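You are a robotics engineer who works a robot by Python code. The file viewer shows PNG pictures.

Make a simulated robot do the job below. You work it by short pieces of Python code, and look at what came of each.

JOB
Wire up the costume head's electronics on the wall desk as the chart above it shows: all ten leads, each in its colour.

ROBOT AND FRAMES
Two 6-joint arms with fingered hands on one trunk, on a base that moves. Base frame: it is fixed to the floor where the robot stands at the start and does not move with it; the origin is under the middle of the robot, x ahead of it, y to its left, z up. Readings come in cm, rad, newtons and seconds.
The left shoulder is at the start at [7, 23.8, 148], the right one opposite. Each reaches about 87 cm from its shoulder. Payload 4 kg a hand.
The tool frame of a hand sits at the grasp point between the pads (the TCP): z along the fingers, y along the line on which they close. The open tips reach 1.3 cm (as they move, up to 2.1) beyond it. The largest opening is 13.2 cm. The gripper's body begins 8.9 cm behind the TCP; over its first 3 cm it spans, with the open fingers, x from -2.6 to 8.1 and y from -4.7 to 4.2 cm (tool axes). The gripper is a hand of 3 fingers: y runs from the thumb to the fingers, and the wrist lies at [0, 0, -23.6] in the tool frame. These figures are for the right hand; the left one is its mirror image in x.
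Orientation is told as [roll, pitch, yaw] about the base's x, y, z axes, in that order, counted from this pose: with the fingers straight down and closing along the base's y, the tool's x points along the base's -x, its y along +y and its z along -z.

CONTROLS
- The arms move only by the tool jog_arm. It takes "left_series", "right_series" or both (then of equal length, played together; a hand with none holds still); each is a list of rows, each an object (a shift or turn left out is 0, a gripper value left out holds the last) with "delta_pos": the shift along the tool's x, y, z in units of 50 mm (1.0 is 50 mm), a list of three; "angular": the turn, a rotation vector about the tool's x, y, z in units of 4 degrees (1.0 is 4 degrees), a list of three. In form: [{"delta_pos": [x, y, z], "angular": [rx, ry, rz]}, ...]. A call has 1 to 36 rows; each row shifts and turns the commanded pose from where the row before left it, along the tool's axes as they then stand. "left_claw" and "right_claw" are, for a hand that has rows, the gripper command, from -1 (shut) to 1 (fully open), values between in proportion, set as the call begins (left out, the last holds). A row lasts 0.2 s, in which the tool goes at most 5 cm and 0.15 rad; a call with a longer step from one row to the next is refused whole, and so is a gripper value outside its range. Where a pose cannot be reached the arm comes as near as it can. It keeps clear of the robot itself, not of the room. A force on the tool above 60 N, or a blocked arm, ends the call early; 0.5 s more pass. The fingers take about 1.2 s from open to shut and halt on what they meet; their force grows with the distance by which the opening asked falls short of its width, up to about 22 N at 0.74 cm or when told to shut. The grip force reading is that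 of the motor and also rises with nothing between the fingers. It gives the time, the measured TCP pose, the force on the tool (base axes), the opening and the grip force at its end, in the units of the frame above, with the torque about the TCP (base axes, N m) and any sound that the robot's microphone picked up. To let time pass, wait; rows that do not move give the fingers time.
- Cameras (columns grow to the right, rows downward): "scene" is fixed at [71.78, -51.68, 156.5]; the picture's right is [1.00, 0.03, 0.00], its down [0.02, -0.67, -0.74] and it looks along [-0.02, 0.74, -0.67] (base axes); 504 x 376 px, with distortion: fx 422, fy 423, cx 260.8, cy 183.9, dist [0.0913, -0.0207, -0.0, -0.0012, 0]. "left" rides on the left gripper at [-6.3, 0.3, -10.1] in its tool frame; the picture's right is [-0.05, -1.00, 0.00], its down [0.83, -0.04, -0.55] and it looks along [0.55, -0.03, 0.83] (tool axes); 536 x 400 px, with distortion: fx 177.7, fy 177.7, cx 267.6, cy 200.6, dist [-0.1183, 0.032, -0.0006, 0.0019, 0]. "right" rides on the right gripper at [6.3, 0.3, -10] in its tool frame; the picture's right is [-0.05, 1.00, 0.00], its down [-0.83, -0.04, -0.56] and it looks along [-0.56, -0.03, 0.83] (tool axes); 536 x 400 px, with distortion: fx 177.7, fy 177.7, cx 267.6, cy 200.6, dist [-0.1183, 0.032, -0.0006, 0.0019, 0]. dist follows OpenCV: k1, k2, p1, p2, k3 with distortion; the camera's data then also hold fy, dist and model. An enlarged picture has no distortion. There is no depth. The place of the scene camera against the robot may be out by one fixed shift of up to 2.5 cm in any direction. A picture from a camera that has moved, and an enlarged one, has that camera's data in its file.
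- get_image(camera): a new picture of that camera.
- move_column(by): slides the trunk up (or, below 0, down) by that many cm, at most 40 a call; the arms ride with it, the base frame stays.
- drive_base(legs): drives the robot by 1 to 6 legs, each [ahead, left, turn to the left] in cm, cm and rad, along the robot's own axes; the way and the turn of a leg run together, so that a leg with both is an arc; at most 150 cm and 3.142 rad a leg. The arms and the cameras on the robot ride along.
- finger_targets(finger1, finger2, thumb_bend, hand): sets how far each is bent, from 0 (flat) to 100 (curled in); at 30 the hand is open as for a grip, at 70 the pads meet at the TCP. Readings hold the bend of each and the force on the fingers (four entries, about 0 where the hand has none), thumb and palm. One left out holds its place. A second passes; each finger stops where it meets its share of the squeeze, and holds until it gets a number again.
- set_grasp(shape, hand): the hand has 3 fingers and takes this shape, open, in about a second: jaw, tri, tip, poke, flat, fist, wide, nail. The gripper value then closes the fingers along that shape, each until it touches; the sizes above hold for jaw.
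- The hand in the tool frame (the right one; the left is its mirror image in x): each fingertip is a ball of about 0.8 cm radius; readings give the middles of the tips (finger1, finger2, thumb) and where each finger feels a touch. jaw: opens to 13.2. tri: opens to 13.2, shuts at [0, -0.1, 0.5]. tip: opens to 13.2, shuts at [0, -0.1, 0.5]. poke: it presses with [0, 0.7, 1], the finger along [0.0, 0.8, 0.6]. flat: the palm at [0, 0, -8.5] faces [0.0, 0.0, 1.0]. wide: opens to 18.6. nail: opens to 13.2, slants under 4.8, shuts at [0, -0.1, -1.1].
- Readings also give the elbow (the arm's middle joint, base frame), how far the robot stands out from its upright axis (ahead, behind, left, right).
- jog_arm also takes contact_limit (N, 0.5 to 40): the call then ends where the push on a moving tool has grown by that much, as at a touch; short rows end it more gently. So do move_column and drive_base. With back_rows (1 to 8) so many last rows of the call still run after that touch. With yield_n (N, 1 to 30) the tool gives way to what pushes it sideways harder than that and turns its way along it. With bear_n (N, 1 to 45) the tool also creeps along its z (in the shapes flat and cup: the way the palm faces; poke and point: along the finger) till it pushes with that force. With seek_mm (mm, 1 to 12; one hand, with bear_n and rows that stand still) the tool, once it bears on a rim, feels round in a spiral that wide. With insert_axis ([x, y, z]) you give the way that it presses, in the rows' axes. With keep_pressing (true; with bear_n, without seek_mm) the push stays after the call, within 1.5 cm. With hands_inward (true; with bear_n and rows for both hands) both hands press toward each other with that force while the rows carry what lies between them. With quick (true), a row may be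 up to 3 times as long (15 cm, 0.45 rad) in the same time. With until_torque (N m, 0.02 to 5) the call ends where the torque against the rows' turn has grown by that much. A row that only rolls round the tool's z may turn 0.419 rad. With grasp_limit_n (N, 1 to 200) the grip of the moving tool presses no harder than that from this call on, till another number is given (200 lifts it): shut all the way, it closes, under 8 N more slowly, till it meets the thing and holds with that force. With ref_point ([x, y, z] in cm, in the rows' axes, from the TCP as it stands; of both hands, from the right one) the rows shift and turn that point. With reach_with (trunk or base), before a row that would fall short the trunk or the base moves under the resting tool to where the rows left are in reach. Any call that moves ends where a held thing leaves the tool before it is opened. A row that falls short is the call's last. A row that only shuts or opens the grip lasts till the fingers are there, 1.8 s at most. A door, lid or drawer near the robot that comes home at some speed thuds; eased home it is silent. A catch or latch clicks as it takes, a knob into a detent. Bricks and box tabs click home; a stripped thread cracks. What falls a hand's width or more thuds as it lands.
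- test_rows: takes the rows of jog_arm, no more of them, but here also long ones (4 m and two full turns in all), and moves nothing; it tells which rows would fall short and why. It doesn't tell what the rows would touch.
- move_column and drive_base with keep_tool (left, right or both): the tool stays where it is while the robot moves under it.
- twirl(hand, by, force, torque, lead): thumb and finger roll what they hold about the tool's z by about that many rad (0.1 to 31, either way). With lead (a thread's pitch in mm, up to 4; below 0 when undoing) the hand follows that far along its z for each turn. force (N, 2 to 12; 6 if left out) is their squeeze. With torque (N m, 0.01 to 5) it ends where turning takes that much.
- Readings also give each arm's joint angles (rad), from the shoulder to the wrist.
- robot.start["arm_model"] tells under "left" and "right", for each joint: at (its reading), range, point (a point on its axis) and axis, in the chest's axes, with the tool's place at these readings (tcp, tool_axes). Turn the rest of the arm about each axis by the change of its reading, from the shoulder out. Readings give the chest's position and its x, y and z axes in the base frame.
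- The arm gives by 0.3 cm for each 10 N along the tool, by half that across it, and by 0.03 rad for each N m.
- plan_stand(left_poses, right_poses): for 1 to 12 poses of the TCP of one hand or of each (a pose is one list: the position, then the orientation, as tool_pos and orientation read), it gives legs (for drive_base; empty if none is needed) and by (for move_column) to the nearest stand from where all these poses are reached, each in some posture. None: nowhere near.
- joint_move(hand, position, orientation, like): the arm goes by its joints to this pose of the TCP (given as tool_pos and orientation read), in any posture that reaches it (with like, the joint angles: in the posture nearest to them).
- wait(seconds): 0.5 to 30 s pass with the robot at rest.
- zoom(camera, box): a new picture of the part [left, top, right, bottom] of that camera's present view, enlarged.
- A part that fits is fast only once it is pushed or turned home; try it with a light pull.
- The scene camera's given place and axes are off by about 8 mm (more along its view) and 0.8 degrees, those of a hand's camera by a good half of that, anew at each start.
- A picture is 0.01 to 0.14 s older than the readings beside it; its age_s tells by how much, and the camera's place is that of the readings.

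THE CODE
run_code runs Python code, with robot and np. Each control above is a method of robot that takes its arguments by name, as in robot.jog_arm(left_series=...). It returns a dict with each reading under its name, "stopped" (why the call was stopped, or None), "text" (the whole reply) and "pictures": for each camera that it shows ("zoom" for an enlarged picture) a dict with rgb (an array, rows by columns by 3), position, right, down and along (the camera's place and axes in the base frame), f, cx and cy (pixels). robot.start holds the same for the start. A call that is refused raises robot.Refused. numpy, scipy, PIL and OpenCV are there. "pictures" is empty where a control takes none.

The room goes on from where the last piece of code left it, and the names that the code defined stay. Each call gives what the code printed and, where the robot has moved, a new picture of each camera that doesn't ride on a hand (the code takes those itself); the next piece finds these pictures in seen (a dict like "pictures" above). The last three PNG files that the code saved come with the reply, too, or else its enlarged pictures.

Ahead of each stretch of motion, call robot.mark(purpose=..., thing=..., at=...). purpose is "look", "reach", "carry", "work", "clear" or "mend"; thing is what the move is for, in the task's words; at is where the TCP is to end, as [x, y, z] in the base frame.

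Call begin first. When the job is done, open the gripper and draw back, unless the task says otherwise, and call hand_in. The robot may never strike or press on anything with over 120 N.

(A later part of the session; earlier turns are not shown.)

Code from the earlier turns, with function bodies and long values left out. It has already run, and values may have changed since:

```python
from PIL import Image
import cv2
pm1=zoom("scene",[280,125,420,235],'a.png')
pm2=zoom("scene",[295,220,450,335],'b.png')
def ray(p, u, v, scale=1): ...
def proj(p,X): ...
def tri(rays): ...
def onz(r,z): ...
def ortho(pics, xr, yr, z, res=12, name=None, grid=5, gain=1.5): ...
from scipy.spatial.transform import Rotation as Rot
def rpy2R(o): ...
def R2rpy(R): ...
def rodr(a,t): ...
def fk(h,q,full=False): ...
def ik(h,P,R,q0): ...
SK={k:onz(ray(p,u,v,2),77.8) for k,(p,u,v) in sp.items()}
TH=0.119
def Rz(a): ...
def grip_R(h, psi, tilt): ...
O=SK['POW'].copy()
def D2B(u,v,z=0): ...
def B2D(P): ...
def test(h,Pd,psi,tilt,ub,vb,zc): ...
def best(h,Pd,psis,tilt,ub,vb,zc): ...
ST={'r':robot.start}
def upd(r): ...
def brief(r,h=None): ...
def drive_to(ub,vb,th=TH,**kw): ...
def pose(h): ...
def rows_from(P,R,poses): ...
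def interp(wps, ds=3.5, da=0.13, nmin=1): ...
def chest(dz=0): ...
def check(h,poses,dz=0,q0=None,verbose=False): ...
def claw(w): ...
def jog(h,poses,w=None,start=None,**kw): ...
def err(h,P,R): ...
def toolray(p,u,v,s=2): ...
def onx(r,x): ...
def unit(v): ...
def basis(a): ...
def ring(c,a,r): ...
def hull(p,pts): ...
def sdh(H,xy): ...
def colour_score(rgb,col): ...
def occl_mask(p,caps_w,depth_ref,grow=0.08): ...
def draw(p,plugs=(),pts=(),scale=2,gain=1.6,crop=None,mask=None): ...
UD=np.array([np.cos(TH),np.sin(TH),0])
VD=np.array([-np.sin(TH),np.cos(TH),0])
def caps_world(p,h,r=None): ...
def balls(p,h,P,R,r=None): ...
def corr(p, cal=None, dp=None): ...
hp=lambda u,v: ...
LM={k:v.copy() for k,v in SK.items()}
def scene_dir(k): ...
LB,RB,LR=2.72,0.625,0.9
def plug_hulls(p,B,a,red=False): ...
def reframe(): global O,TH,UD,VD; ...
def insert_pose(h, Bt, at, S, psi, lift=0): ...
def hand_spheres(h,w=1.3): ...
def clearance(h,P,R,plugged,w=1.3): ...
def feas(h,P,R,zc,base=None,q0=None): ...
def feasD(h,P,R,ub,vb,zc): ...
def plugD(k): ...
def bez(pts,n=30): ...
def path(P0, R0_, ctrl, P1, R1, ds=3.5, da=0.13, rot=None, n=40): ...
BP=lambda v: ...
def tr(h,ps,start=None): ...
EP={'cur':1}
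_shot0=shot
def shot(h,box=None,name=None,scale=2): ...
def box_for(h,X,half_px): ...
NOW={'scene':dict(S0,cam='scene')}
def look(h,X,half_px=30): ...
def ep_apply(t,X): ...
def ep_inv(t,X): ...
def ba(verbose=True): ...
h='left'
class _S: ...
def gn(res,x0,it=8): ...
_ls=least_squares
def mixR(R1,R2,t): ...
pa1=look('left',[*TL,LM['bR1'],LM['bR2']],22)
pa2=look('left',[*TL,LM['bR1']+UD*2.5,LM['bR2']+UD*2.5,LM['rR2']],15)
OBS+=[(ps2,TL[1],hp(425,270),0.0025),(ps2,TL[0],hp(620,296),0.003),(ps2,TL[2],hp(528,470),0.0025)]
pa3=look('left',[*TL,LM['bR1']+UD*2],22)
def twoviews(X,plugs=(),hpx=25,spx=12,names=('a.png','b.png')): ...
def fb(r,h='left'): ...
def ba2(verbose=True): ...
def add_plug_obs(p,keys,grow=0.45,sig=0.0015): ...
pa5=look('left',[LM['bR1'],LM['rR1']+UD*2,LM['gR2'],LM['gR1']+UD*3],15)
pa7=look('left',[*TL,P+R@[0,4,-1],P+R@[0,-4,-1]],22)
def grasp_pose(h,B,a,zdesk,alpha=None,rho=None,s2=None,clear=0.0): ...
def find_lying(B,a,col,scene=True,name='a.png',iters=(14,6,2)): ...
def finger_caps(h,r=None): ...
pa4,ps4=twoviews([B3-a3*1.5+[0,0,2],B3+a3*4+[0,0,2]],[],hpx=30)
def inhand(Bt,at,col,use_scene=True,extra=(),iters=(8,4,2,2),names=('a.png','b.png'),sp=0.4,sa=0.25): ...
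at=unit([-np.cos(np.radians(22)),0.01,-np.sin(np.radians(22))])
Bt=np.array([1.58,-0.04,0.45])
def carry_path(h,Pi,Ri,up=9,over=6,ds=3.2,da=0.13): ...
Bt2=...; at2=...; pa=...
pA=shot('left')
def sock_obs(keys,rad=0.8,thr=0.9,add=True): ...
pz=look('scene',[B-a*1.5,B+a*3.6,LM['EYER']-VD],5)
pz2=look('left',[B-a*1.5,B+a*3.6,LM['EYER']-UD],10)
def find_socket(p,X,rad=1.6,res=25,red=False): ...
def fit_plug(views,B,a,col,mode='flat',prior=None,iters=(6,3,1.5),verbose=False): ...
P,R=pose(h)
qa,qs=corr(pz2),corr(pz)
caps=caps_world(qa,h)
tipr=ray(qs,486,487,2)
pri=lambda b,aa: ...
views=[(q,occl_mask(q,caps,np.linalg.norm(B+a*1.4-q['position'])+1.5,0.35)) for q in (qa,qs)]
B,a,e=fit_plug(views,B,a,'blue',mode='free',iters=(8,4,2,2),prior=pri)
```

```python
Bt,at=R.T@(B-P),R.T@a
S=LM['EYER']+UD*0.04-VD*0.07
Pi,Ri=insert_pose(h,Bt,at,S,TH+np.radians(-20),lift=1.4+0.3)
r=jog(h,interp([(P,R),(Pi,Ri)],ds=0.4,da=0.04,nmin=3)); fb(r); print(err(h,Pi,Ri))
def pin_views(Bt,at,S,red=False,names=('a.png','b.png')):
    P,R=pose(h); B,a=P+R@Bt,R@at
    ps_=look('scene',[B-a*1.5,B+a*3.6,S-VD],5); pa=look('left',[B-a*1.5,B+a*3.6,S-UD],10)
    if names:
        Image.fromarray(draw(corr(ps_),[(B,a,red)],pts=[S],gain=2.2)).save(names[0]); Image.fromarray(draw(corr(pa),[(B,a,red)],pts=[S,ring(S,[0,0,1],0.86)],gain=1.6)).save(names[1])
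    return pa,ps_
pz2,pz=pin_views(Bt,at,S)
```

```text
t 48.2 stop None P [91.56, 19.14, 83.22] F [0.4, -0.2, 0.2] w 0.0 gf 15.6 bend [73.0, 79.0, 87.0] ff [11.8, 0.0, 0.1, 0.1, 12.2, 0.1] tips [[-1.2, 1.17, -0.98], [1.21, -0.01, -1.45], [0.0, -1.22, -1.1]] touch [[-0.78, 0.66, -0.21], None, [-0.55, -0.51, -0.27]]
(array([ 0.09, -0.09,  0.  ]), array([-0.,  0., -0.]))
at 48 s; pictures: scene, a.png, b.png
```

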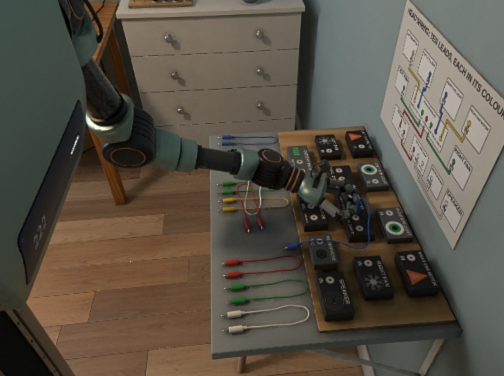

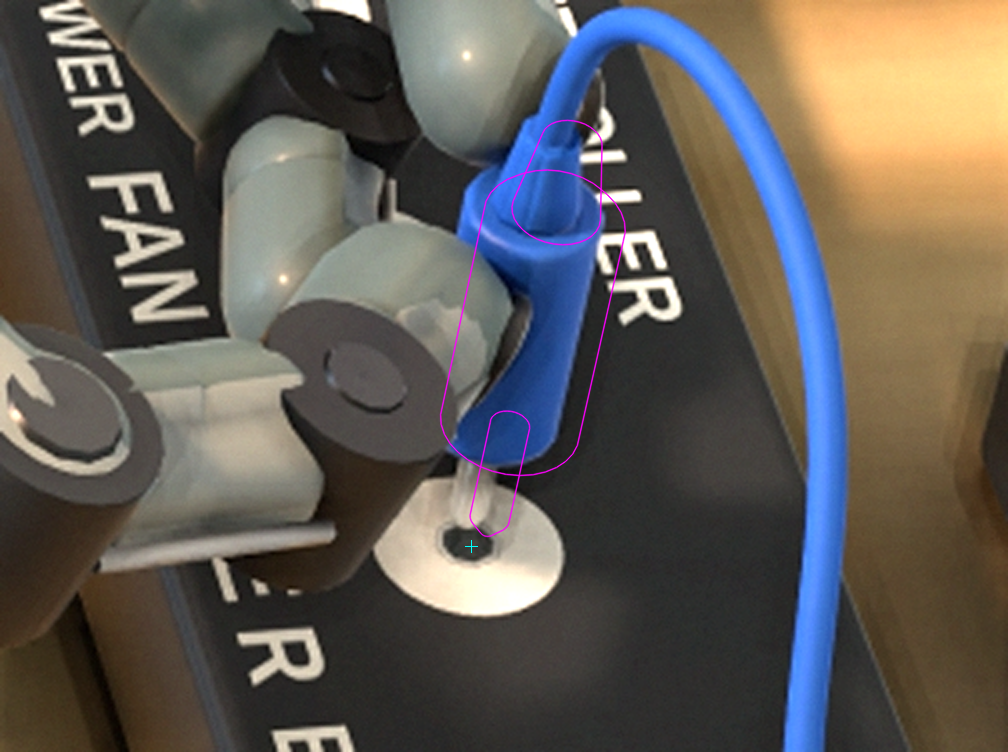

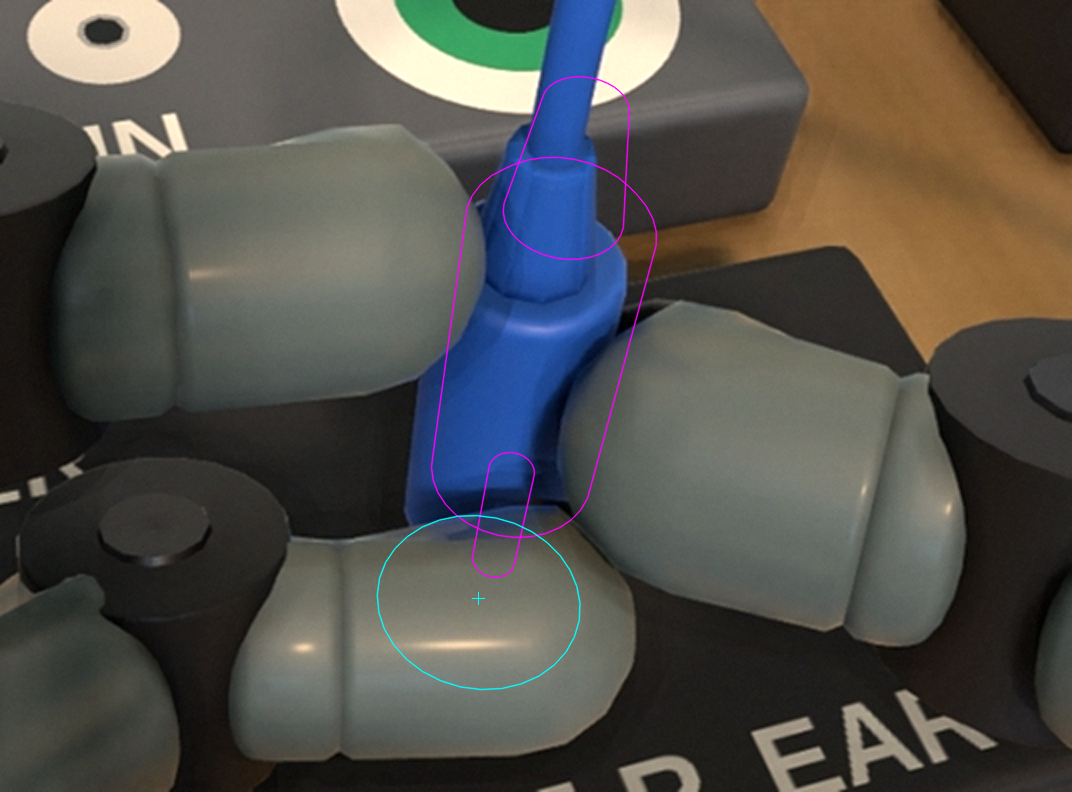

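```python
for p in (pA,pa1,pa2,pa3,pa4,pa5,pa7,pa,pz2,NOW['left']):
    print(p['R'].T@(p['position']-p['P']),(p['R'].T@p['along']*100),p['R'].T@p['right']*100)
```

```text
[-6.26  0.12 -9.98] [55.4  -2.9  83.21] [ -5.15 -99.86  -0.05]
[ -6.28   0.28 -10.11] [55.24 -3.05 83.3 ] [ -5.18 -99.86  -0.23]
[ -6.28   0.28 -10.11] [55.24 -3.05 83.3 ] [ -5.18 -99.86  -0.23]
[-6.24  0.18 -9.94] [55.31 -3.11 83.25] [ -5.35 -99.86  -0.18]
[ -6.26   0.36 -10.01] [55.71 -2.62 83.  ] [ -5.04 -99.87   0.23]
[-6.18  0.41 -9.97] [55.24 -2.9  83.3 ] [ -5.1  -99.87  -0.09]
[-6.19  0.3  -9.91] [55.46 -2.96 83.16] [ -5.3  -99.87  -0.02]
[-6.26  0.12 -9.98] [55.4  -2.9  83.21] [ -5.15 -99.86  -0.05]
[ -6.11   0.31 -10.25] [55.34 -2.79 83.25] [ -5.13 -99.87   0.07]
[ -6.11   0.31 -10.25] [55.34 -2.79 83.25] [ -5.13 -99.87   0.07]
at 48 s; pictures: none, as the robot has not moved
```

```python
M0=np.array([-6.25,0.3,-10.05]); _al=unit([0.5537,-0.029,0.832]); _ri=unit(np.array([-0.0517,-0.9987,0])-_al*(np.array([-0.0517,-0.9987,0])@_al)); CAMAX=np.stack([_ri,np.cross(_al,_ri),_al],1)
def shot(h,box=None,name=None,scale=2):
    p=_shot0(h,box,name,scale); p['ep']=EP['cur']
    if h=='left':
        Rp=np.stack([p['right'],p['down'],p['along']],1)@CAMAX.T; Rp=Rot.from_matrix(Rp).as_matrix(); Pp=p['position']-Rp@M0
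        p['Pread']=p['P']; p['P']=(p['P']+Pp)/2; p['R']=mixR(p['R'],Rp,0.5)
        p['position']=p['P']+p['R']@M0; p['right'],p['down'],p['along']=(p['R']@CAMAX).T
    return p
def now():
    if 'left' not in NOW or 'Pread' not in NOW['left'] or np.abs(NOW['left']['Pread']-pose('left')[0]).max()>1e-9 or NOW.get('t')!=ST['r']['time']:
        NOW['left']=shot('left'); NOW['t']=ST['r']['time']; NOW['dp']=np.zeros(3)
    return NOW['left']
def look(h,X,half_px=30):
    if h=='left': now()
    return shot(h,box_for(h,np.atleast_2d(X),half_px))
def register(keys=None,thr=0.9,add=False,rad=0.6,sp=0.07,verbose=True):
    p0=now(); q0=corr(p0); ob=[]
    for k in (keys or [k for k in SK if k not in DONE]):
        c=LM[k]-q0['position']
        if c@q0['along']<4 or np.linalg.norm(c)/(c@q0['along'])>2.1 or np.linalg.norm(c)>34: continue
        uv=proj(q0,ring(LM[k],[0,0,1],1.0))
        if uv.min()<0 or uv[:,0].max()>535 or uv[:,1].max()>365: continue
        p=look('left',ring(LM[k],[0,0,1],1.6),12); f=find_socket(corr(p),LM[k],rad=rad)
        if f and f[2]>thr: ob.append((p,k,f[1],0.0012,f[0]-LM[k]))
    if add: OBS.extend([o[:4] for o in ob])
    def res(x): return np.concatenate([(proj(corr(o[0],dp=x),LM[o[1]])[0]-o[2])/o[0]['f']/0.003 for o in ob]+[x/sp])
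    dp=gn(res,np.zeros(3),4).x if ob else np.zeros(3); NOW['dp']=dp
    if verbose: print('reg',{o[1]:o[4][:2].round(2).tolist() for o in ob},'dp',dp)
    return dp
DONE=[]
def tool_est(): p=now(); return p['P']+NOW['dp'],p['R']
def measure(Bt,at,col,S,tip=None,iters=(5,3,2),names=('a.png','b.png'),use_scene=True,sp=0.15,sa=0.08):
    P,R=tool_est(); B,a=P+R@Bt,R@at; B0,a0=B.copy(),a.copy()
    ps_=look('scene',[B-a*1.5,B+a*3.6,S-VD,S+VD*0.5],5); pa=look('left',[B-a*1.5,B+a*3.6,S-UD],10)
    qa,qs=corr(pa,dp=NOW['dp']),corr(ps_); caps=[(P+R@x,P+R@y,r_) for x,y,r_ in finger_caps('left')]
    views=[(q,occl_mask(q,caps,np.linalg.norm(B+a*1.4-q['position'])+1.5,0.35)) for q in ((qa,qs) if use_scene else (qa,))]
    lp=0.675 if col=='red' else 1.225
    def pri(b,aa):
        o=[(b+aa*2.2-B0-a0*2.2)/sp,(aa-a0)/sa]
        if tip is not None: tr_=ray(qs,*tip,2); o.append(np.cross(b-aa*lp-tr_[0],tr_[1])*35)
        return np.concatenate(o)
    B,a,e=fit_plug(views,B,a,col,mode='free',iters=iters,prior=pri)
    T=B-a*(0.95 if col=='red' else 1.4); d=Rz(-TH)@(T-S)
    print('pin tip - socket (u,v,z)',d,'axis',Rz(-TH)@a,'e %.2f'%e,'tool',R.T@(B-P),R.T@a)
    if names:
        drop=np.array([T,[T[0],T[1],S[2]]])
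        ims=[draw(qs,[(B,a,col=='red')],pts=[S,drop],gain=2.0,scale=1.4),draw(qa,[(B,a,col=='red')],pts=[S,drop,ring(S,[0,0,1],0.86)],gain=1.5,scale=1.4)]
        Image.fromarray(np.hstack([ims[0],ims[1][:ims[0].shape[0]]])).save(names[0])
    return R.T@(B-P),R.T@a
register(add=True); Bt,at=measure(Bt,at,'blue',LM['EYER'])
```

```text
reg {'LEYE': [0.01, 0.12], 'REYE': [-0.33, 0.51], 'EYEL': [0.05, 0.14], 'RFAN': [-0.04, 0.29]} dp [-0.05 -0.19  0.07]
pin tip - socket (u,v,z) [-0.05 -0.07  0.37] axis [-0.01 -0.01  1.  ] e 0.13 tool [ 1.61 -0.02  0.53] [-0.94 -0.05 -0.33]
at 48 s; pictures: a.png
```

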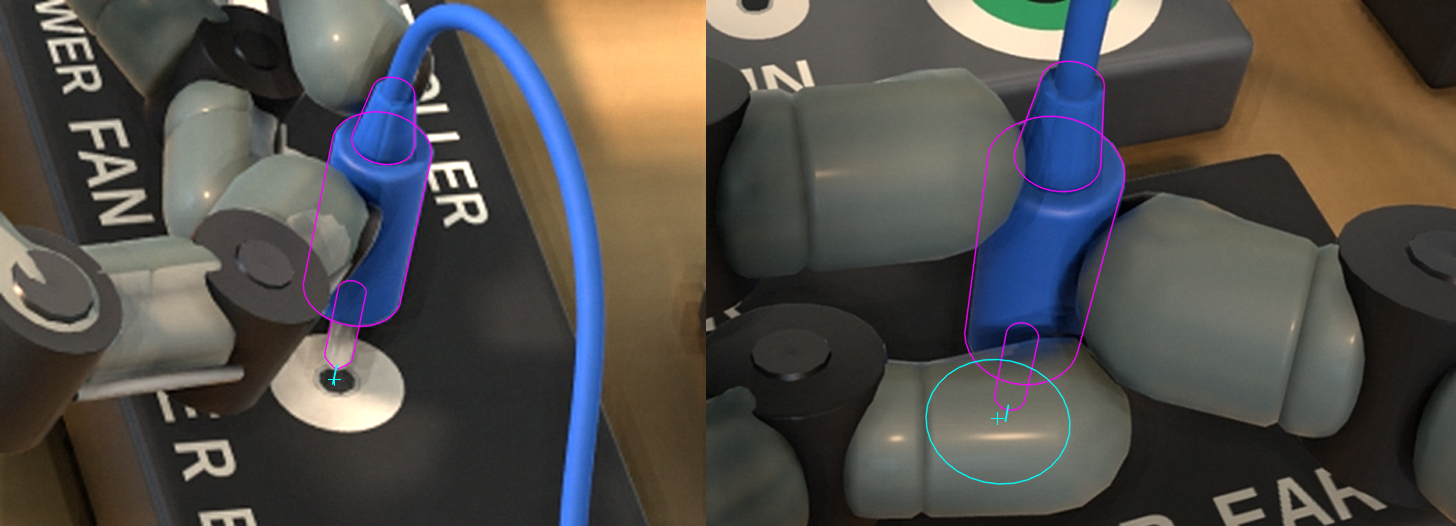

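```python
s=ba2(); register(); Bt,at=measure(Bt,at,'blue',LM['EYER'])
ps_=look('scene',[LM['EYER'],LM['EARR']],8); print([ (find_socket(corr(ps_),LM[k],0.4)[0]-LM[k]) for k in ('EYER','EARR')])
```

```text
scene [-1.02  0.21 -0.65] [-8.9  7.4 -1. ] sd [0.27 0.2  0.19] [1.4 3.  1.7]
right [-0.03 -0.1  -0.4 ] [ 2.  -4.4  6.3] sd [0.08 0.06 0.08] [2.  3.6 5.1]
left [0.67 0.35 0.51] [0.8 0.5 4.8] sd [0.08 0.09 0.05] [1.  2.9 1.7]
{'LEAR': (79.95, 0.21), 'LEYE': (79.26, 0.11), 'LFAN': (79.24, 0.21), 'MIC': (79.22, 0.08), 'REAR': (79.99, 0.15), 'REYE': (79.23, 0.1), 'RFAN': (79.18, 0.09), 'SPK': (79.57, 0.09), 'amp': (79.6, 0.08), 'bat': (79.6, 0.11), 'ctl': (79.84, 0.12), 'plug': (76.65, 0.06)}
rms 0.57 max 2.9 dp max [0.05 0.1  0.06] EPT {0: array([-0.12, -0.02,  3.02])}
big [(('d', 'rR1'), -2.9), (('d', 'rR2'), -2.9)]
reg {'LEYE': [-0.01, 0.07], 'REYE': [-0.02, 0.1], 'EYEL': [0.01, 0.07], 'SPK': [-0.01, 0.23], 'RFAN': [-0.02, 0.16]} dp [-0.01 -0.1   0.04]
pin tip - socket (u,v,z) [-0.03 -0.02  0.29] axis [-0.  0.  1.] e 0.11 tool [ 1.62 -0.05  0.53] [-0.94 -0.04 -0.33]
[array([ 0.05, -0.09,  0.  ]), array([ 0.02, -0.05,  0.  ])]
at 48 s; pictures: a.png
```

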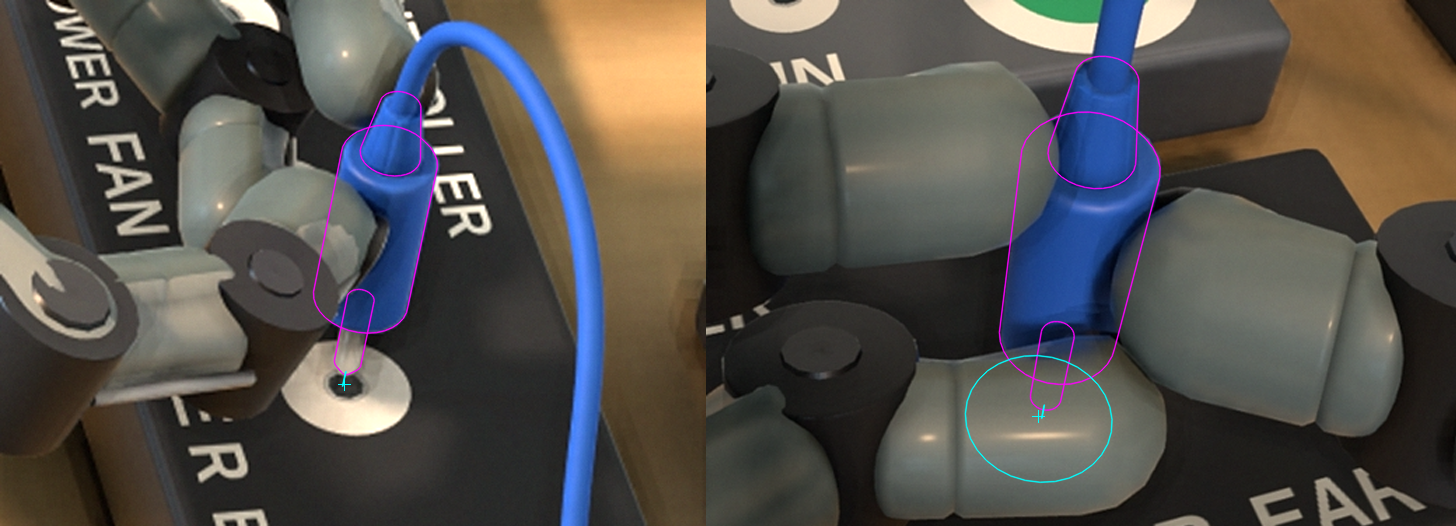

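```python
def down(dz,step=0.12,lat=np.zeros(3),**kw):
    P,R=pose(h); n=max(1,int(np.ceil(abs(dz)/step)))
    return jog(h,[(P+lat+[0,0,-dz*(i+1)/n],R) for i in range(n)],**kw)
robot.mark(purpose='work',thing='blue plug into EYE R',at=(pose(h)[0]-[0,0,1.7]).tolist())
z0=pose(h)[0][2]
r=down(1.75,lat=UD*0.04,contact_limit=5); fb(r); print('dz',z0-pose(h)[0][2])
register(); Bt,at=measure(Bt,at,'blue',LM['EYER'])
```

```text
t 51.6 stop stopped in row 14 (left hand): the force on the tool changed by as much as was asked; the commanded pose now lies on the row's line, as far along as the tool got P [91.53, 19.04, 82.07] F [-0.2, -0.1, 0.1] w 0.0 gf 16.2 bend [73.0, 79.0, 59.0] ff [11.3, 0.0, 0.0, 0.1, 12.6, 0.0] tips [[-1.21, 1.0, -0.87], [1.21, -0.01, -1.45], [0.02, -1.17, -1.0]] touch [[-0.78, 0.5, -0.34], None, [-0.47, -0.73, -0.19]]
  >> ["stopped in row 14 (left hand): the force on the tool changed by as much as was asked; the commanded pose now lies on the row's line, as far along as the tool got"]
dz 1.1500000000000057
reg {'LEYE': [-0.03, 0.11], 'REYE': [0.01, 0.12], 'EYEL': [-0.03, 0.09], 'RFAN': [0.02, 0.1], 'REAR': [0.06, 0.07]} dp [ 0.01 -0.11 -0.  ]
pin tip - socket (u,v,z) [ 0.08  0.05 -0.8 ] axis [-0.03 -0.06  1.  ] e 0.12 tool [1.5  0.02 0.52] [-0.94 -0.11 -0.33]
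at 52 s; pictures: scene, a.png
```

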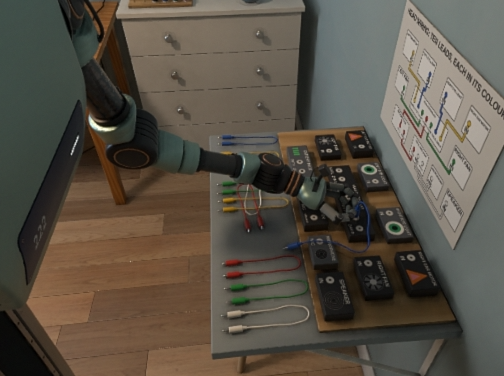

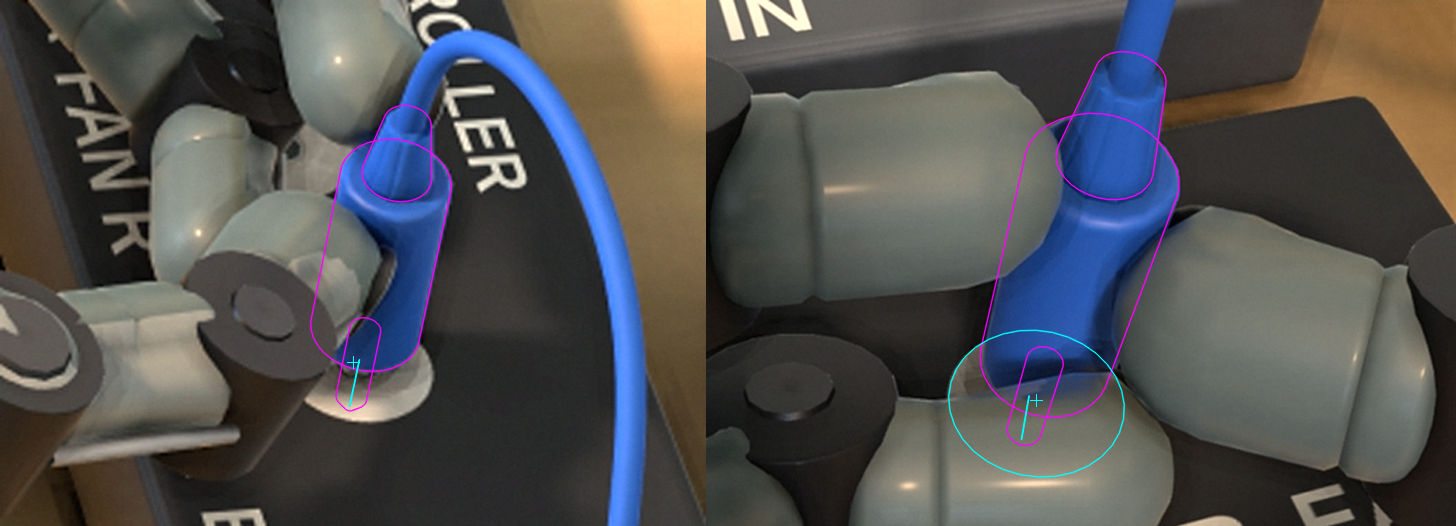

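```python
z0=pose(h)[0][2]
r=down(1.3,step=0.1,lat=VD*0.12+UD*0.03,contact_limit=14); fb(r); print('dz',z0-pose(h)[0][2])
register(); Bt,at=measure(Bt,at,'blue',LM['EYER'],iters=(10,5,3,2))
```

```text
t 54.5 stop None P [91.51, 19.16, 81.15] F [-0.4, -0.1, 8.6] w 0.0 gf 15.9 bend [73.0, 79.0, 59.0] ff [13.2, 0.9, 0.1, 0.1, 14.0, 0.1] tips [[-1.21, 1.0, -0.87], [1.21, -0.01, -1.45], [0.02, -1.17, -1.0]] touch [[-0.75, 0.55, -0.3], [1.9, 2.21, -1.39], [-0.51, -0.64, -0.25]]
dz 0.9199999999999875
reg {'LEYE': [-0.02, 0.05], 'REYE': [0.02, 0.06], 'FANL': [-0.02, 0.05], 'RFAN': [0.03, 0.03]} dp [ 0.01 -0.05 -0.  ]
pin tip - socket (u,v,z) [ 0.04  0.04 -1.02] axis [ 0.02 -0.03  1.  ] e 0.11 tool [ 0.93 -0.13  0.36] [-0.96 -0.06 -0.29]
at 55 s; pictures: scene, a.png
```

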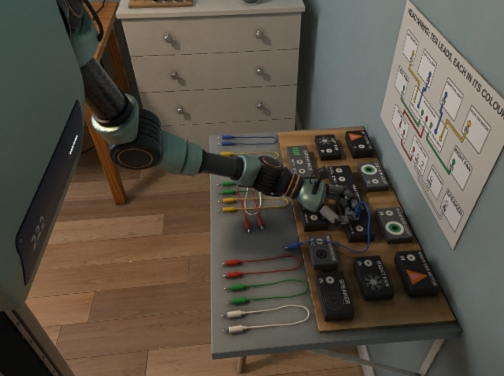

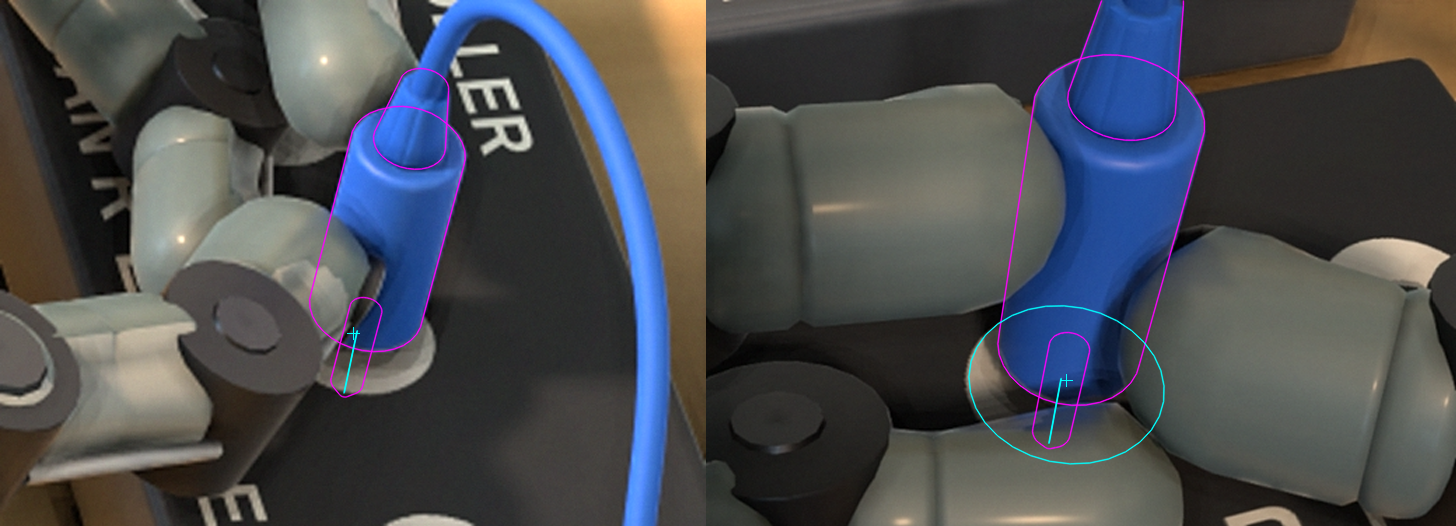

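```python
P,R=tool_est(); B,a=P+R@Bt,R@at; Pm,Rm=pose(h); off=Pm-P
print(B-LM['EYER'])
def pad_pose(Bz,S,psi,arel=np.radians(17),sT=2.05,deep=-1.1):
    att=np.array([-np.cos(arel),0,-np.sin(arel)]); Btt=np.array([0,-0.03,deep])-att*sT
    return insert_pose(h,Btt,att,S,psi,lift=Bz),Btt,att
(Pp,Rp),Btp,atp=pad_pose(B[2]-LM['EYER'][2],LM['EYER']+UD*0.05,TH+np.radians(-20)); print(Pp-P,Rot.from_matrix(Rp@R.T).as_rotvec())
robot.mark(purpose='work',thing='blue plug into EYE R',at=(Pp-[0,0,0.4]).tolist())
r=jog(h,[(Pm+[0,0,0.15],Rm)]*2+interp([(Pm+[0,0,0.15],Rm),(Pp+off,Rp)],ds=0.5,nmin=2)+[(Pp+off,Rp)],w=2.2); fb(r)
register(); Bt,at=measure(Btp,atp,'blue',LM['EYER'],iters=(10,5,3,2))
```

```text
[0.07 0.01 0.38]
[ 1.01 -0.39  0.74] [ 0.03 -0.03 -0.01]
t 56.0 stop None P [92.45, 18.81, 81.54] F [-0.9, -0.8, 0.5] w 2.45 gf 0.1 bend [69.0, 67.0, 53.0] ff [0.0, 0.1, 0.0, 0.0, 0.0, 0.0] tips [[-1.19, 1.91, -1.07], [1.2, 2.23, -1.1], [-0.05, -2.09, -1.18]] touch None
reg {'LEYE': [0.07, 0.13], 'REYE': [0.12, 0.07], 'RFAN': [0.07, -0.01], 'REAR': [0.18, -0.08]} dp [-0.02 -0.06 -0.06]
pin tip - socket (u,v,z) [ 0.07 -0.02 -1.04] axis [ 0.   -0.01  1.  ] e 0.10 tool [ 1.49 -0.01 -0.55] [-0.96 -0.01 -0.29]
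at 56 s; pictures: scene, a.png
```

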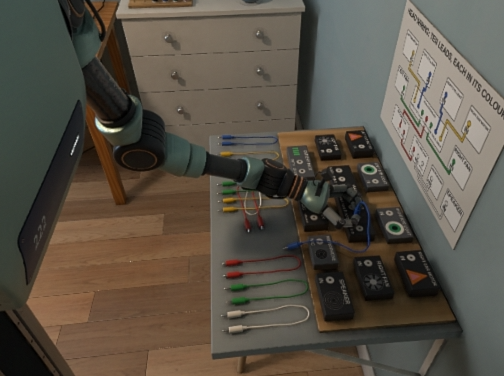

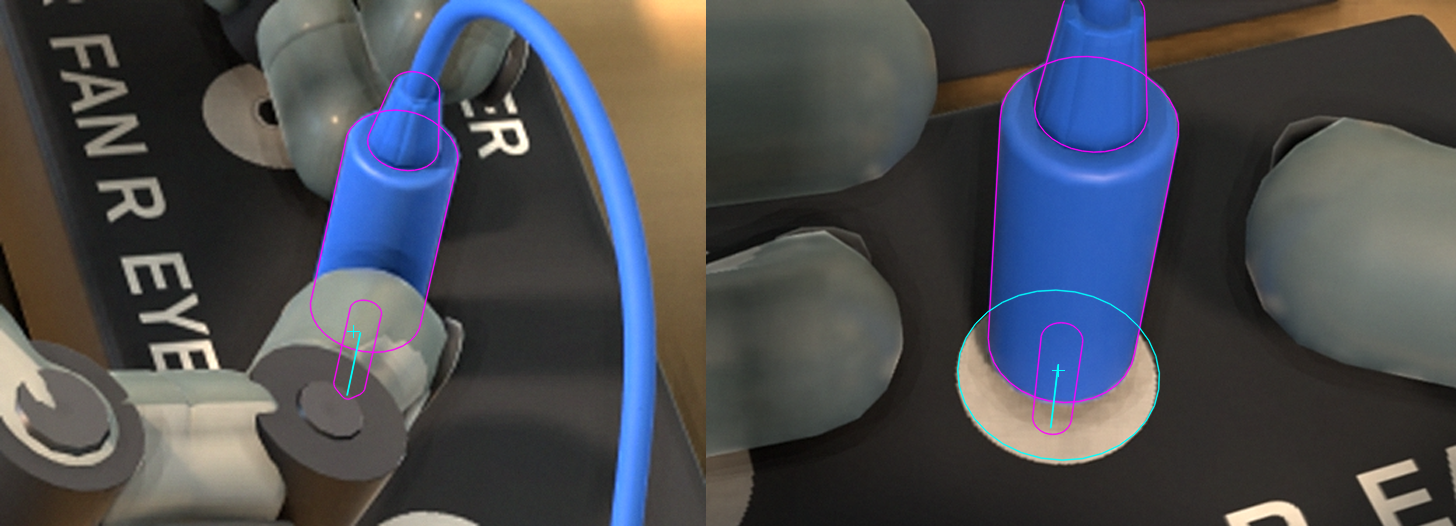

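```python
Pm,Rm=pose(h)
r=jog(h,[(Pm+[0,0,0.45],Rm)]*2); 
r=upd(robot.jog_arm(left_series=[{}]*2,left_claw=-1,grasp_limit_n=200)); fb(r)
z0=pose(h)[0][2]
r=down(1.0,step=0.08,contact_limit=22); fb(r); print('dz',z0-pose(h)[0][2])
register(); Bt,at=measure(Btp,atp,'blue',LM['EYER'],iters=(10,5,3,2))
```

```text
t 58.0 stop None P [92.52, 18.95, 81.76] F [-0.18, 0.82, 0.38] w 0.7 gf 20.5 bend [74.0, 73.0, 89.0] ff [4.7, 7.2, 0.0, 0.1, 10.1, 0.1] tips [[-1.25, 0.81, -1.12], [1.19, 1.1, -1.1], [0.02, -1.28, -1.24]] touch [[-0.68, 0.48, -1.21], [1.22, 0.57, -0.9], [0.05, -0.61, -1.24]]
t 60.9 stop None P [92.59, 18.93, 81.3] F [-0.2, 3.3, 9.6] w 0.63 gf 22.2 bend [75.0, 73.0, 90.0] ff [11.3, 12.8, 0.0, 0.0, 18.3, 0.0] tips [[-1.17, 0.83, -1.29], [1.19, 1.1, -1.1], [-0.08, -1.19, -1.36]] touch [[-0.81, 0.5, -1.16], [1.26, 0.68, -0.9], [0.01, -0.54, -1.32]]
  >> ['heard: snap']
dz 0.46000000000000796
reg {'LEYE': [-0.06, 0.09], 'REYE': [-0.03, 0.13], 'FANL': [-0.02, 0.1], 'RFAN': [0.0, 0.13], 'REAR': [0.02, 0.12]} dp [ 0.01 -0.11  0.01]
pin tip - socket (u,v,z) [ 0.13  0.   -1.59] axis [-0.01 -0.    1.  ] e 0.08 tool [ 1.95 -0.07 -0.46] [-0.95 -0.   -0.3 ]
at 61 s; pictures: scene, a.png
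```

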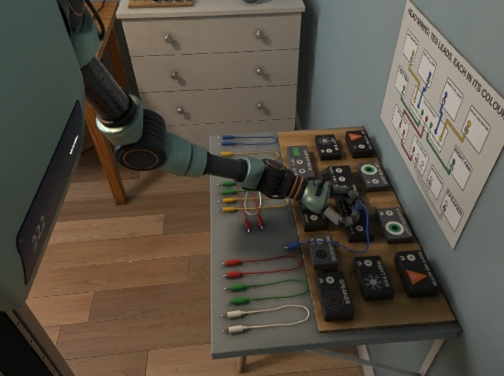

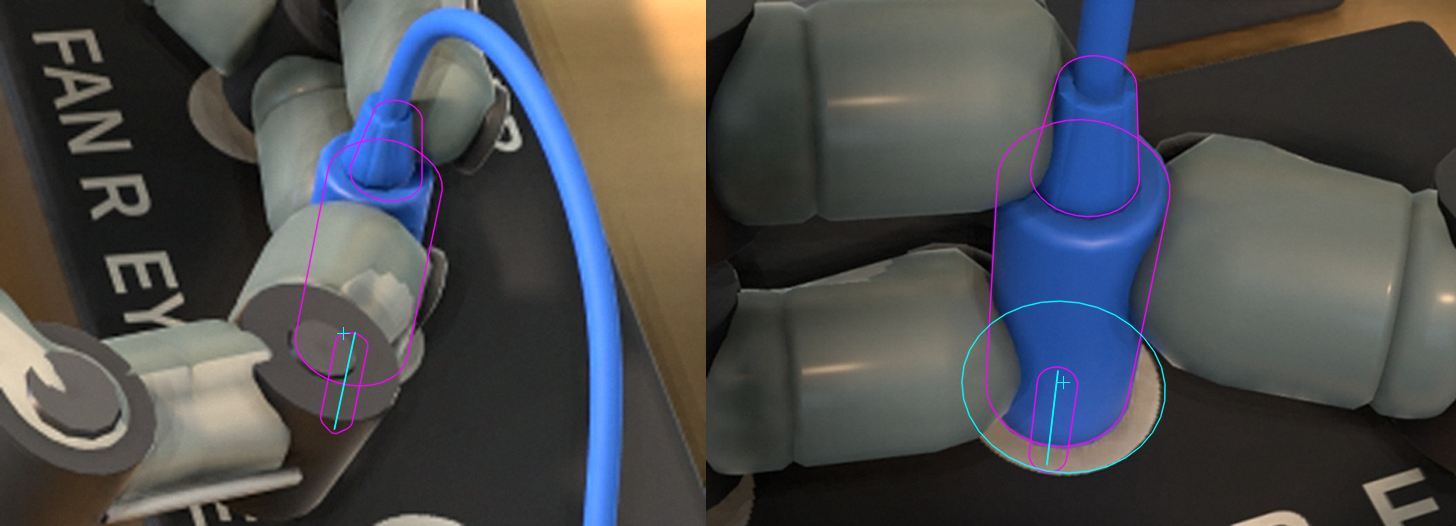

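```python
def pull(dz,hold=3):
    P,R=pose(h); n=max(1,int(np.ceil(abs(dz)/0.25)))
    return jog(h,[(P+[0,0,dz*(i+1)/n],R) for i in range(n)]+[(P+[0,0,dz],R)]*hold)
z0=pose(h)[0][2]
r=pull(0.75); fb(r); print(pose(h)[0][2]-z0)
```

```text
t 62.1 stop None P [92.46, 18.84, 81.34] F [1.73, 2.26, -0.05] w 0.53 gf 21.8 bend [74.0, 73.0, 90.0] ff [8.2, 12.3, 0.1, 0.0, 17.3, 0.1] tips [[-1.17, 0.83, -1.29], [1.19, 1.1, -1.1], [0.08, -1.21, -1.35]] touch [[-0.95, 0.48, -1.31], [1.25, 0.57, -0.95], [0.03, -0.5, -1.28]]
0.04000000000000625
at 62 s; pictures: scene
```

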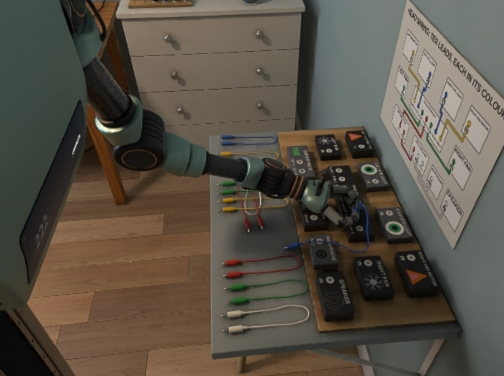

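```python
z0=pose(h)[0][2]
r=pull(0.25); fb(r); print(pose(h)[0][2]-z0)
pz=shot('scene',[265,215,335,267]); Image.fromarray(draw(corr(pz),gain=2.0)).save('a.png')
```

```text
t 63.0 stop None P [92.44, 18.93, 81.43] F [2.2, 2.27, -3.12] w 0.53 gf 22.2 bend [74.0, 73.0, 90.0] ff [7.9, 12.0, 0.1, 0.0, 16.8, 0.0] tips [[-1.17, 0.83, -1.29], [1.26, 1.26, -1.0], [0.02, -1.09, -1.26]] touch [[-0.95, 0.42, -1.27], [1.15, 0.62, -0.84], [0.01, -0.58, -1.24]]
0.09000000000000341
at 63 s; pictures: scene, a.png
```

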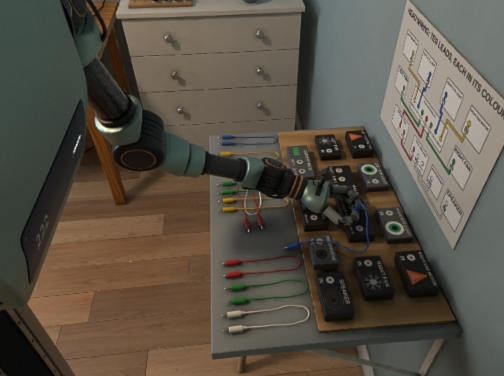

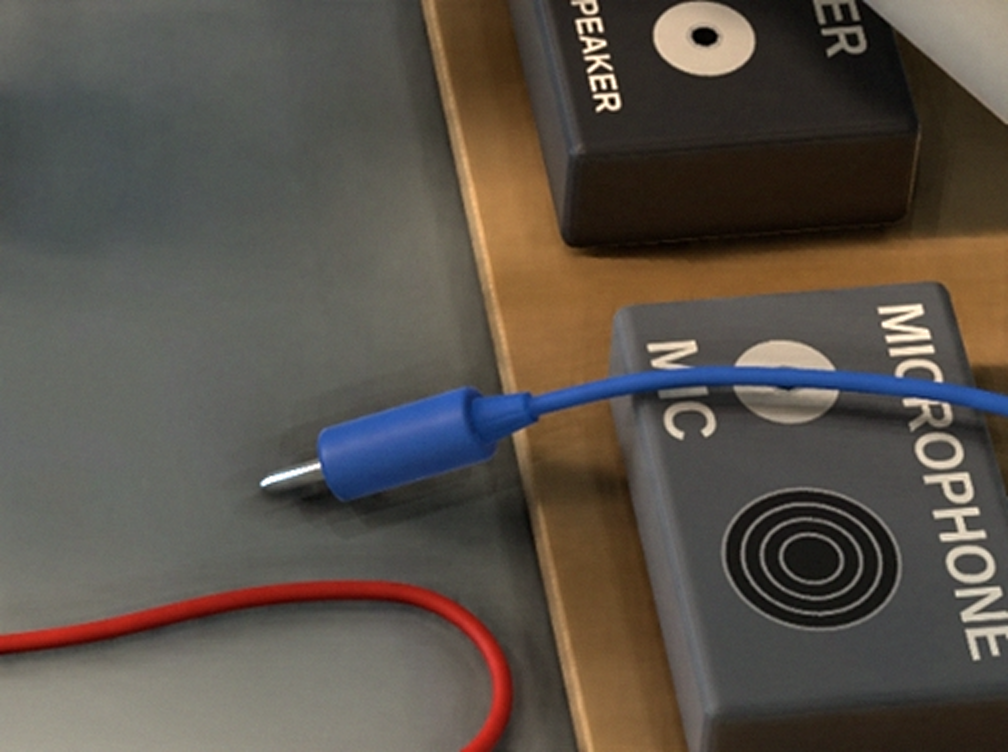

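```python
DONE.append('EYER'); ZD=76.0
def scene_guess(p,tip_uv,tail_uv,col,ztip=None,scale=2):
    q=corr(p); lp=0.95 if col=='red' else 1.4
    T=onz(ray(q,*tip_uv,scale),ZD+0.2 if ztip is None else ztip); o,d=ray(q,*tail_uv,scale); L=lp+LB+LR
    b=(T-o)@d; disc=L**2-np.linalg.norm(np.cross(T-o,d))**2; sols=[o+d*(b+s*np.sqrt(max(disc,0))) for s in (-1,1)]
    return [(T+unit(E-T)*lp,unit(E-T)) for E in sols]
g=scene_guess(pz,(262,486),(532,406),'blue'); print([(B2D(B),Rz(-TH)@a) for B,a in g])
def plug_grasp(B,a,arel,sT=2.05,deep=-1.05,roll=0.0):
    # hand pose that puts the plug (B,a) into the tool frame as for the pad grip; closing axis level
    att=np.array([-np.cos(arel),0,-np.sin(arel)]); Btt=np.array([0,-0.03,deep])-att*sT
    y=unit(np.cross([0,0,1.],a)); y=rodr(a,roll)@y
    Rw=np.stack([a,y,np.cross(a,y)],1); Rt=np.stack([att,np.array([0,1.,0]),np.cross(att,[0,1.,0])],1); R=Rw@Rt.T
    return B-R@Btt,R,Btt,att
def leave_path(Pe,Re,back=2.5,up=7,over=5,ds=3.2,da=0.13):
    P,R=pose(h); f=R[:,2]*[1,1,0]; P1=P-unit(f)*back+[0,0,0.9]
    return [(P,R),(P+(P1-P)*0.4,R),(P1,R)]+path(P1,R,[P1-unit(f)*3+[0,0,up],Pe+[0,0,over]+UD*1.5],Pe,Re,ds=ds,da=da,rot=[(0.15,mixR(R,Re,0.08)),(0.8,mixR(R,Re,0.8))])
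Bb,ab=g[0]; Pg,Rg,Btp,atp=plug_grasp(Bb,ab,np.radians(20)); print(B2D(Pg),R2rpy(Rg))
ps=leave_path(Pg+[0,0,4.0],Rg); print(len(ps),check(h,ps)); t=tr(h,ps); print(t)
```

```text
[(array([-17.08, -12.14,  76.93]), array([ 0.84, -0.17,  0.52])), (array([-16.92, -11.47,  76.1 ]), array([ 0.95,  0.3 , -0.07]))]
[-15.16 -12.5   76.96] [ 0.   -0.2  -0.08]
12 (np.float64(0.0), np.float64(0.486), np.float64(0.58), array([-0.04,  0.08,  0.  ,  1.74,  0.12, -1.5 ,  1.39]))
every row is in reach
at 63 s; pictures: scene
```

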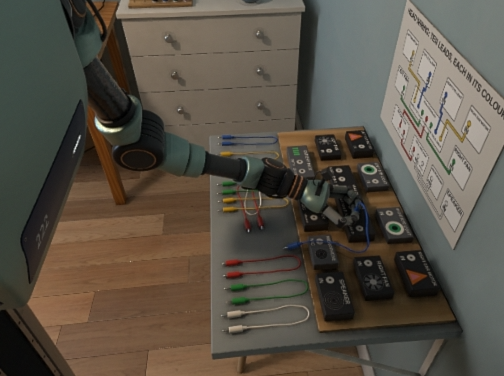

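```python
Pg,Rg,Btp,atp=plug_grasp(Bb,ab,np.radians(28)); Ph=Pg+[0,0,3.8]
ps=leave_path(Ph,Rg); t=tr(h,ps); print(t)
robot.mark(purpose='clear',thing='blue plug in EYE R',at=ps[2][0].tolist())
r=jog(h,ps[:3],w=2.4,contact_limit=8); fb(r)
robot.mark(purpose='reach',thing='blue lead, second plug',at=Pg.tolist())
r=jog(h,ps[3:]); fb(r)
def find_free(B,a,col,name='a.png',iters=(16,8,4,2),use_scene=True,grow=0.15):
    dp=register(verbose=False); P,R=tool_est(); pts=[B-a*1.8,B+a*4.2]
    pa=look('left',pts,22); ps_=look('scene',pts,8); qa,qs=corr(pa,dp=dp),corr(ps_); caps=[(P+R@x,P+R@y,r_) for x,y,r_ in finger_caps('left')]
    body=[(P+R@[0,y,-10.5],P+R@[0,y,-14],2.9) for y in (-1.8,1.8)]+[(P+R@[0,0,-14],P+R@[0,0,-24],3.2)]
    views=[(qa,occl_mask(qa,caps,np.linalg.norm(B-qa['position'])+1,grow))]+([(qs,occl_mask(qs,caps+body,np.linalg.norm(B-qs['position'])+1,grow))] if use_scene else [])
    B0,a0=B.copy(),a.copy(); pri=lambda b,aa:np.r_[(b-B0)/1.5,(aa-a0)/0.6]
    B,a,e=fit_plug(views,B,a,col,mode='free',iters=iters,prior=pri); d=Rz(-TH)@a
    print('plug',B2D(B),'heading %.1f tilt %.1f'%(np.degrees(np.arctan2(d[1],d[0])),np.degrees(np.arcsin(d[2]))),'tip z %.2f e %.2f'%((B-a*(0.95 if col=='red' else 1.4))[2],e))
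    if name:
        ims=[draw(qs,[(B,a,col=='red')],gain=2.0,scale=1.4),draw(qa,[(B,a,col=='red')],gain=1.5,scale=1.4)]
        Image.fromarray(np.hstack([ims[0],ims[1][:ims[0].shape[0]]])).save(name)
    return B,a
Bb,ab=find_free(Bb,ab,'blue')
```

```text
every row is in reach
t 65.9 stop None P [90.03, 19.31, 82.81] F [0.1, -0.1, 0.3] w 2.47 gf 0.1 bend [68.0, 68.0, 52.0] ff [0.0, 0.0, 0.0, 0.1, 0.1, 0.0] tips [[-1.21, 2.09, -1.03], [1.18, 2.02, -1.03], [0.0, -2.09, -1.17]] touch None
t 68.5 stop None P [76.98, 11.75, 80.91] F [-0.3, -0.1, 0.3] w 2.47 gf 0.1 bend [68.0, 68.0, 52.0] ff [0.0, 0.1, 0.1, 0.1, 0.1, 0.0] tips [[-1.21, 2.09, -1.03], [1.18, 2.02, -1.03], [0.0, -2.09, -1.17]] touch None
plug [-17.07 -12.05  76.8 ] heading -10.7 tilt 31.1 tip z 76.08 e 0.15
at 68 s; pictures: scene, a.png
```

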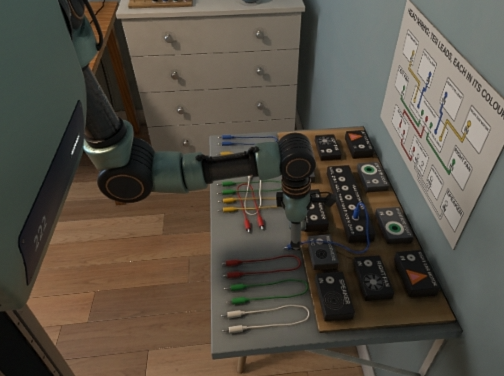

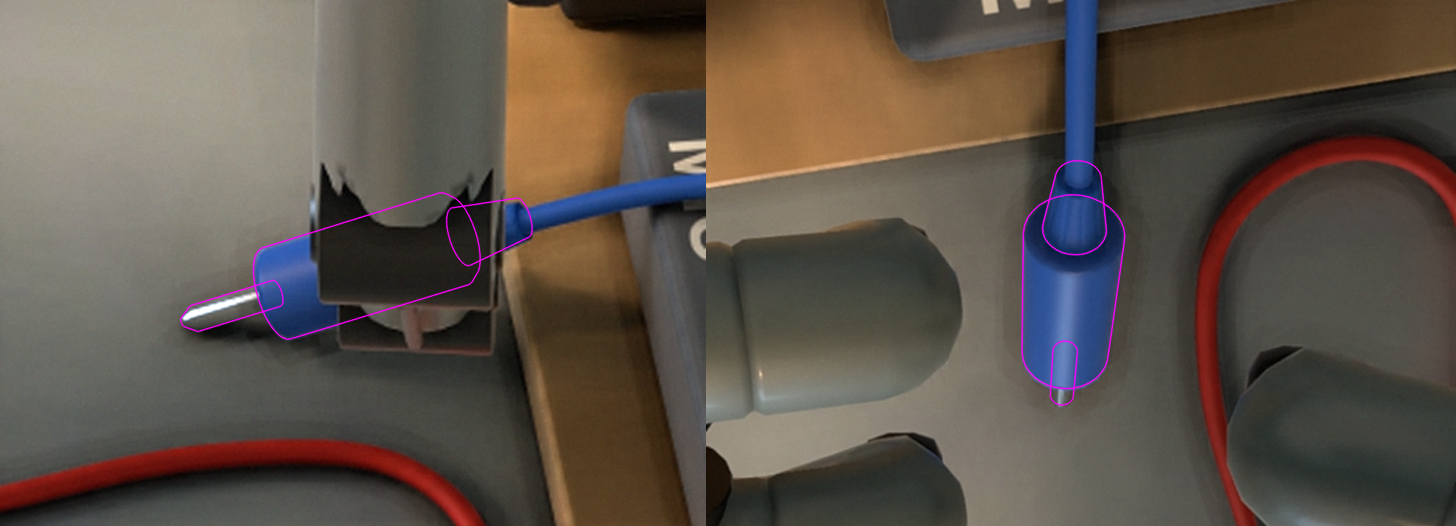

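```python
def orthoD(pics,ur,vr,z,res=14,gain=1.5,grid=2):
    us=np.arange(ur[1],ur[0],-1/res); vs=np.arange(vr[1],vr[0],-1/res); UU,VV=np.meshgrid(us,vs,indexing='ij')
    P=O+UU.ravel()[:,None]*UD+VV.ravel()[:,None]*VD+[0,0,z]; out=np.zeros(UU.shape+(3,),np.float32)
    for p in pics:
        p=corr(p); uv=proj(p,P).reshape(UU.shape+(2,)).astype(np.float32); im=np.asarray(p['rgb']).astype(np.float32); w=cv2.remap(im,uv[...,0],uv[...,1],cv2.INTER_CUBIC)
        m=(uv[...,0]>1)&(uv[...,0]<im.shape[1]-2)&(uv[...,1]>1)&(uv[...,1]<im.shape[0]-2)&((P-p['position'])@p['along']>1).reshape(UU.shape); out[m]=w[m]
    out=np.clip(out*gain,0,255).astype(np.uint8).copy()
    for u in np.arange(np.ceil(ur[0]/grid)*grid,ur[1],grid):
        r_=int(round((ur[1]-u)*res)); cv2.putText(out,'%g'%u,(2,r_+4),0,0.38,(255,255,0),1)
        for v in np.arange(np.ceil(vr[0]/grid)*grid,vr[1],grid): cv2.circle(out,(int(round((vr[1]-v)*res)),r_),1,(0,255,255),-1)
    for v in np.arange(np.ceil(vr[0]/grid)*grid,vr[1],grid): cv2.putText(out,'%g'%v,(int(round((vr[1]-v)*res))-8,11),0,0.38,(255,255,0),1)
    return out
Image.fromarray(orthoD([pm1,pm2],(-17,16),(-37,36),79.55,res=18,gain=2.0)).save('a.png')
print({k:B2D(LM[k]).round(1).tolist() for k in SK})
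q=corr(pm2); print(B2D(onz(ray(q,160,725,2),76.6)),B2D(onz(ray(q,162,737,2),75.95)))
```

```text
{'OUTA': [-10.0, 15.5, 79.6], 'OUTB': [-10.0, 11.5, 79.6], 'AMPP': [-10.0, 1.8, 79.6], 'AMPM': [-10.0, -2.0, 79.6], 'AMPS': [-10.0, -5.8, 79.6], 'LFAN': [-0.6, 19.9, 79.2], 'LEAR': [8.8, 20.0, 80.0], 'LEYE': [8.8, 5.8, 79.3], 'REYE': [8.8, -5.8, 79.2], 'EARL': [-0.0, 10.5, 79.8], 'EYEL': [0.0, 7.0, 79.8], 'FANL': [0.0, 3.5, 79.8], 'POW': [0.0, 0.0, 79.8], 'FANR': [-0.0, -3.5, 79.8], 'EYER': [0.0, -7.0, 79.8], 'EARR': [-0.0, -10.5, 79.8], 'MIC': [-10.0, -13.0, 79.2], 'SPK': [-10.0, -23.7, 79.6], 'RFAN': [-0.6, -20.0, 79.2], 'REAR': [8.8, -20.0, 80.0]}
[-13.91 -33.23  76.6 ] [-13.8  -33.29  75.95]
at 68 s; pictures: a.png
```

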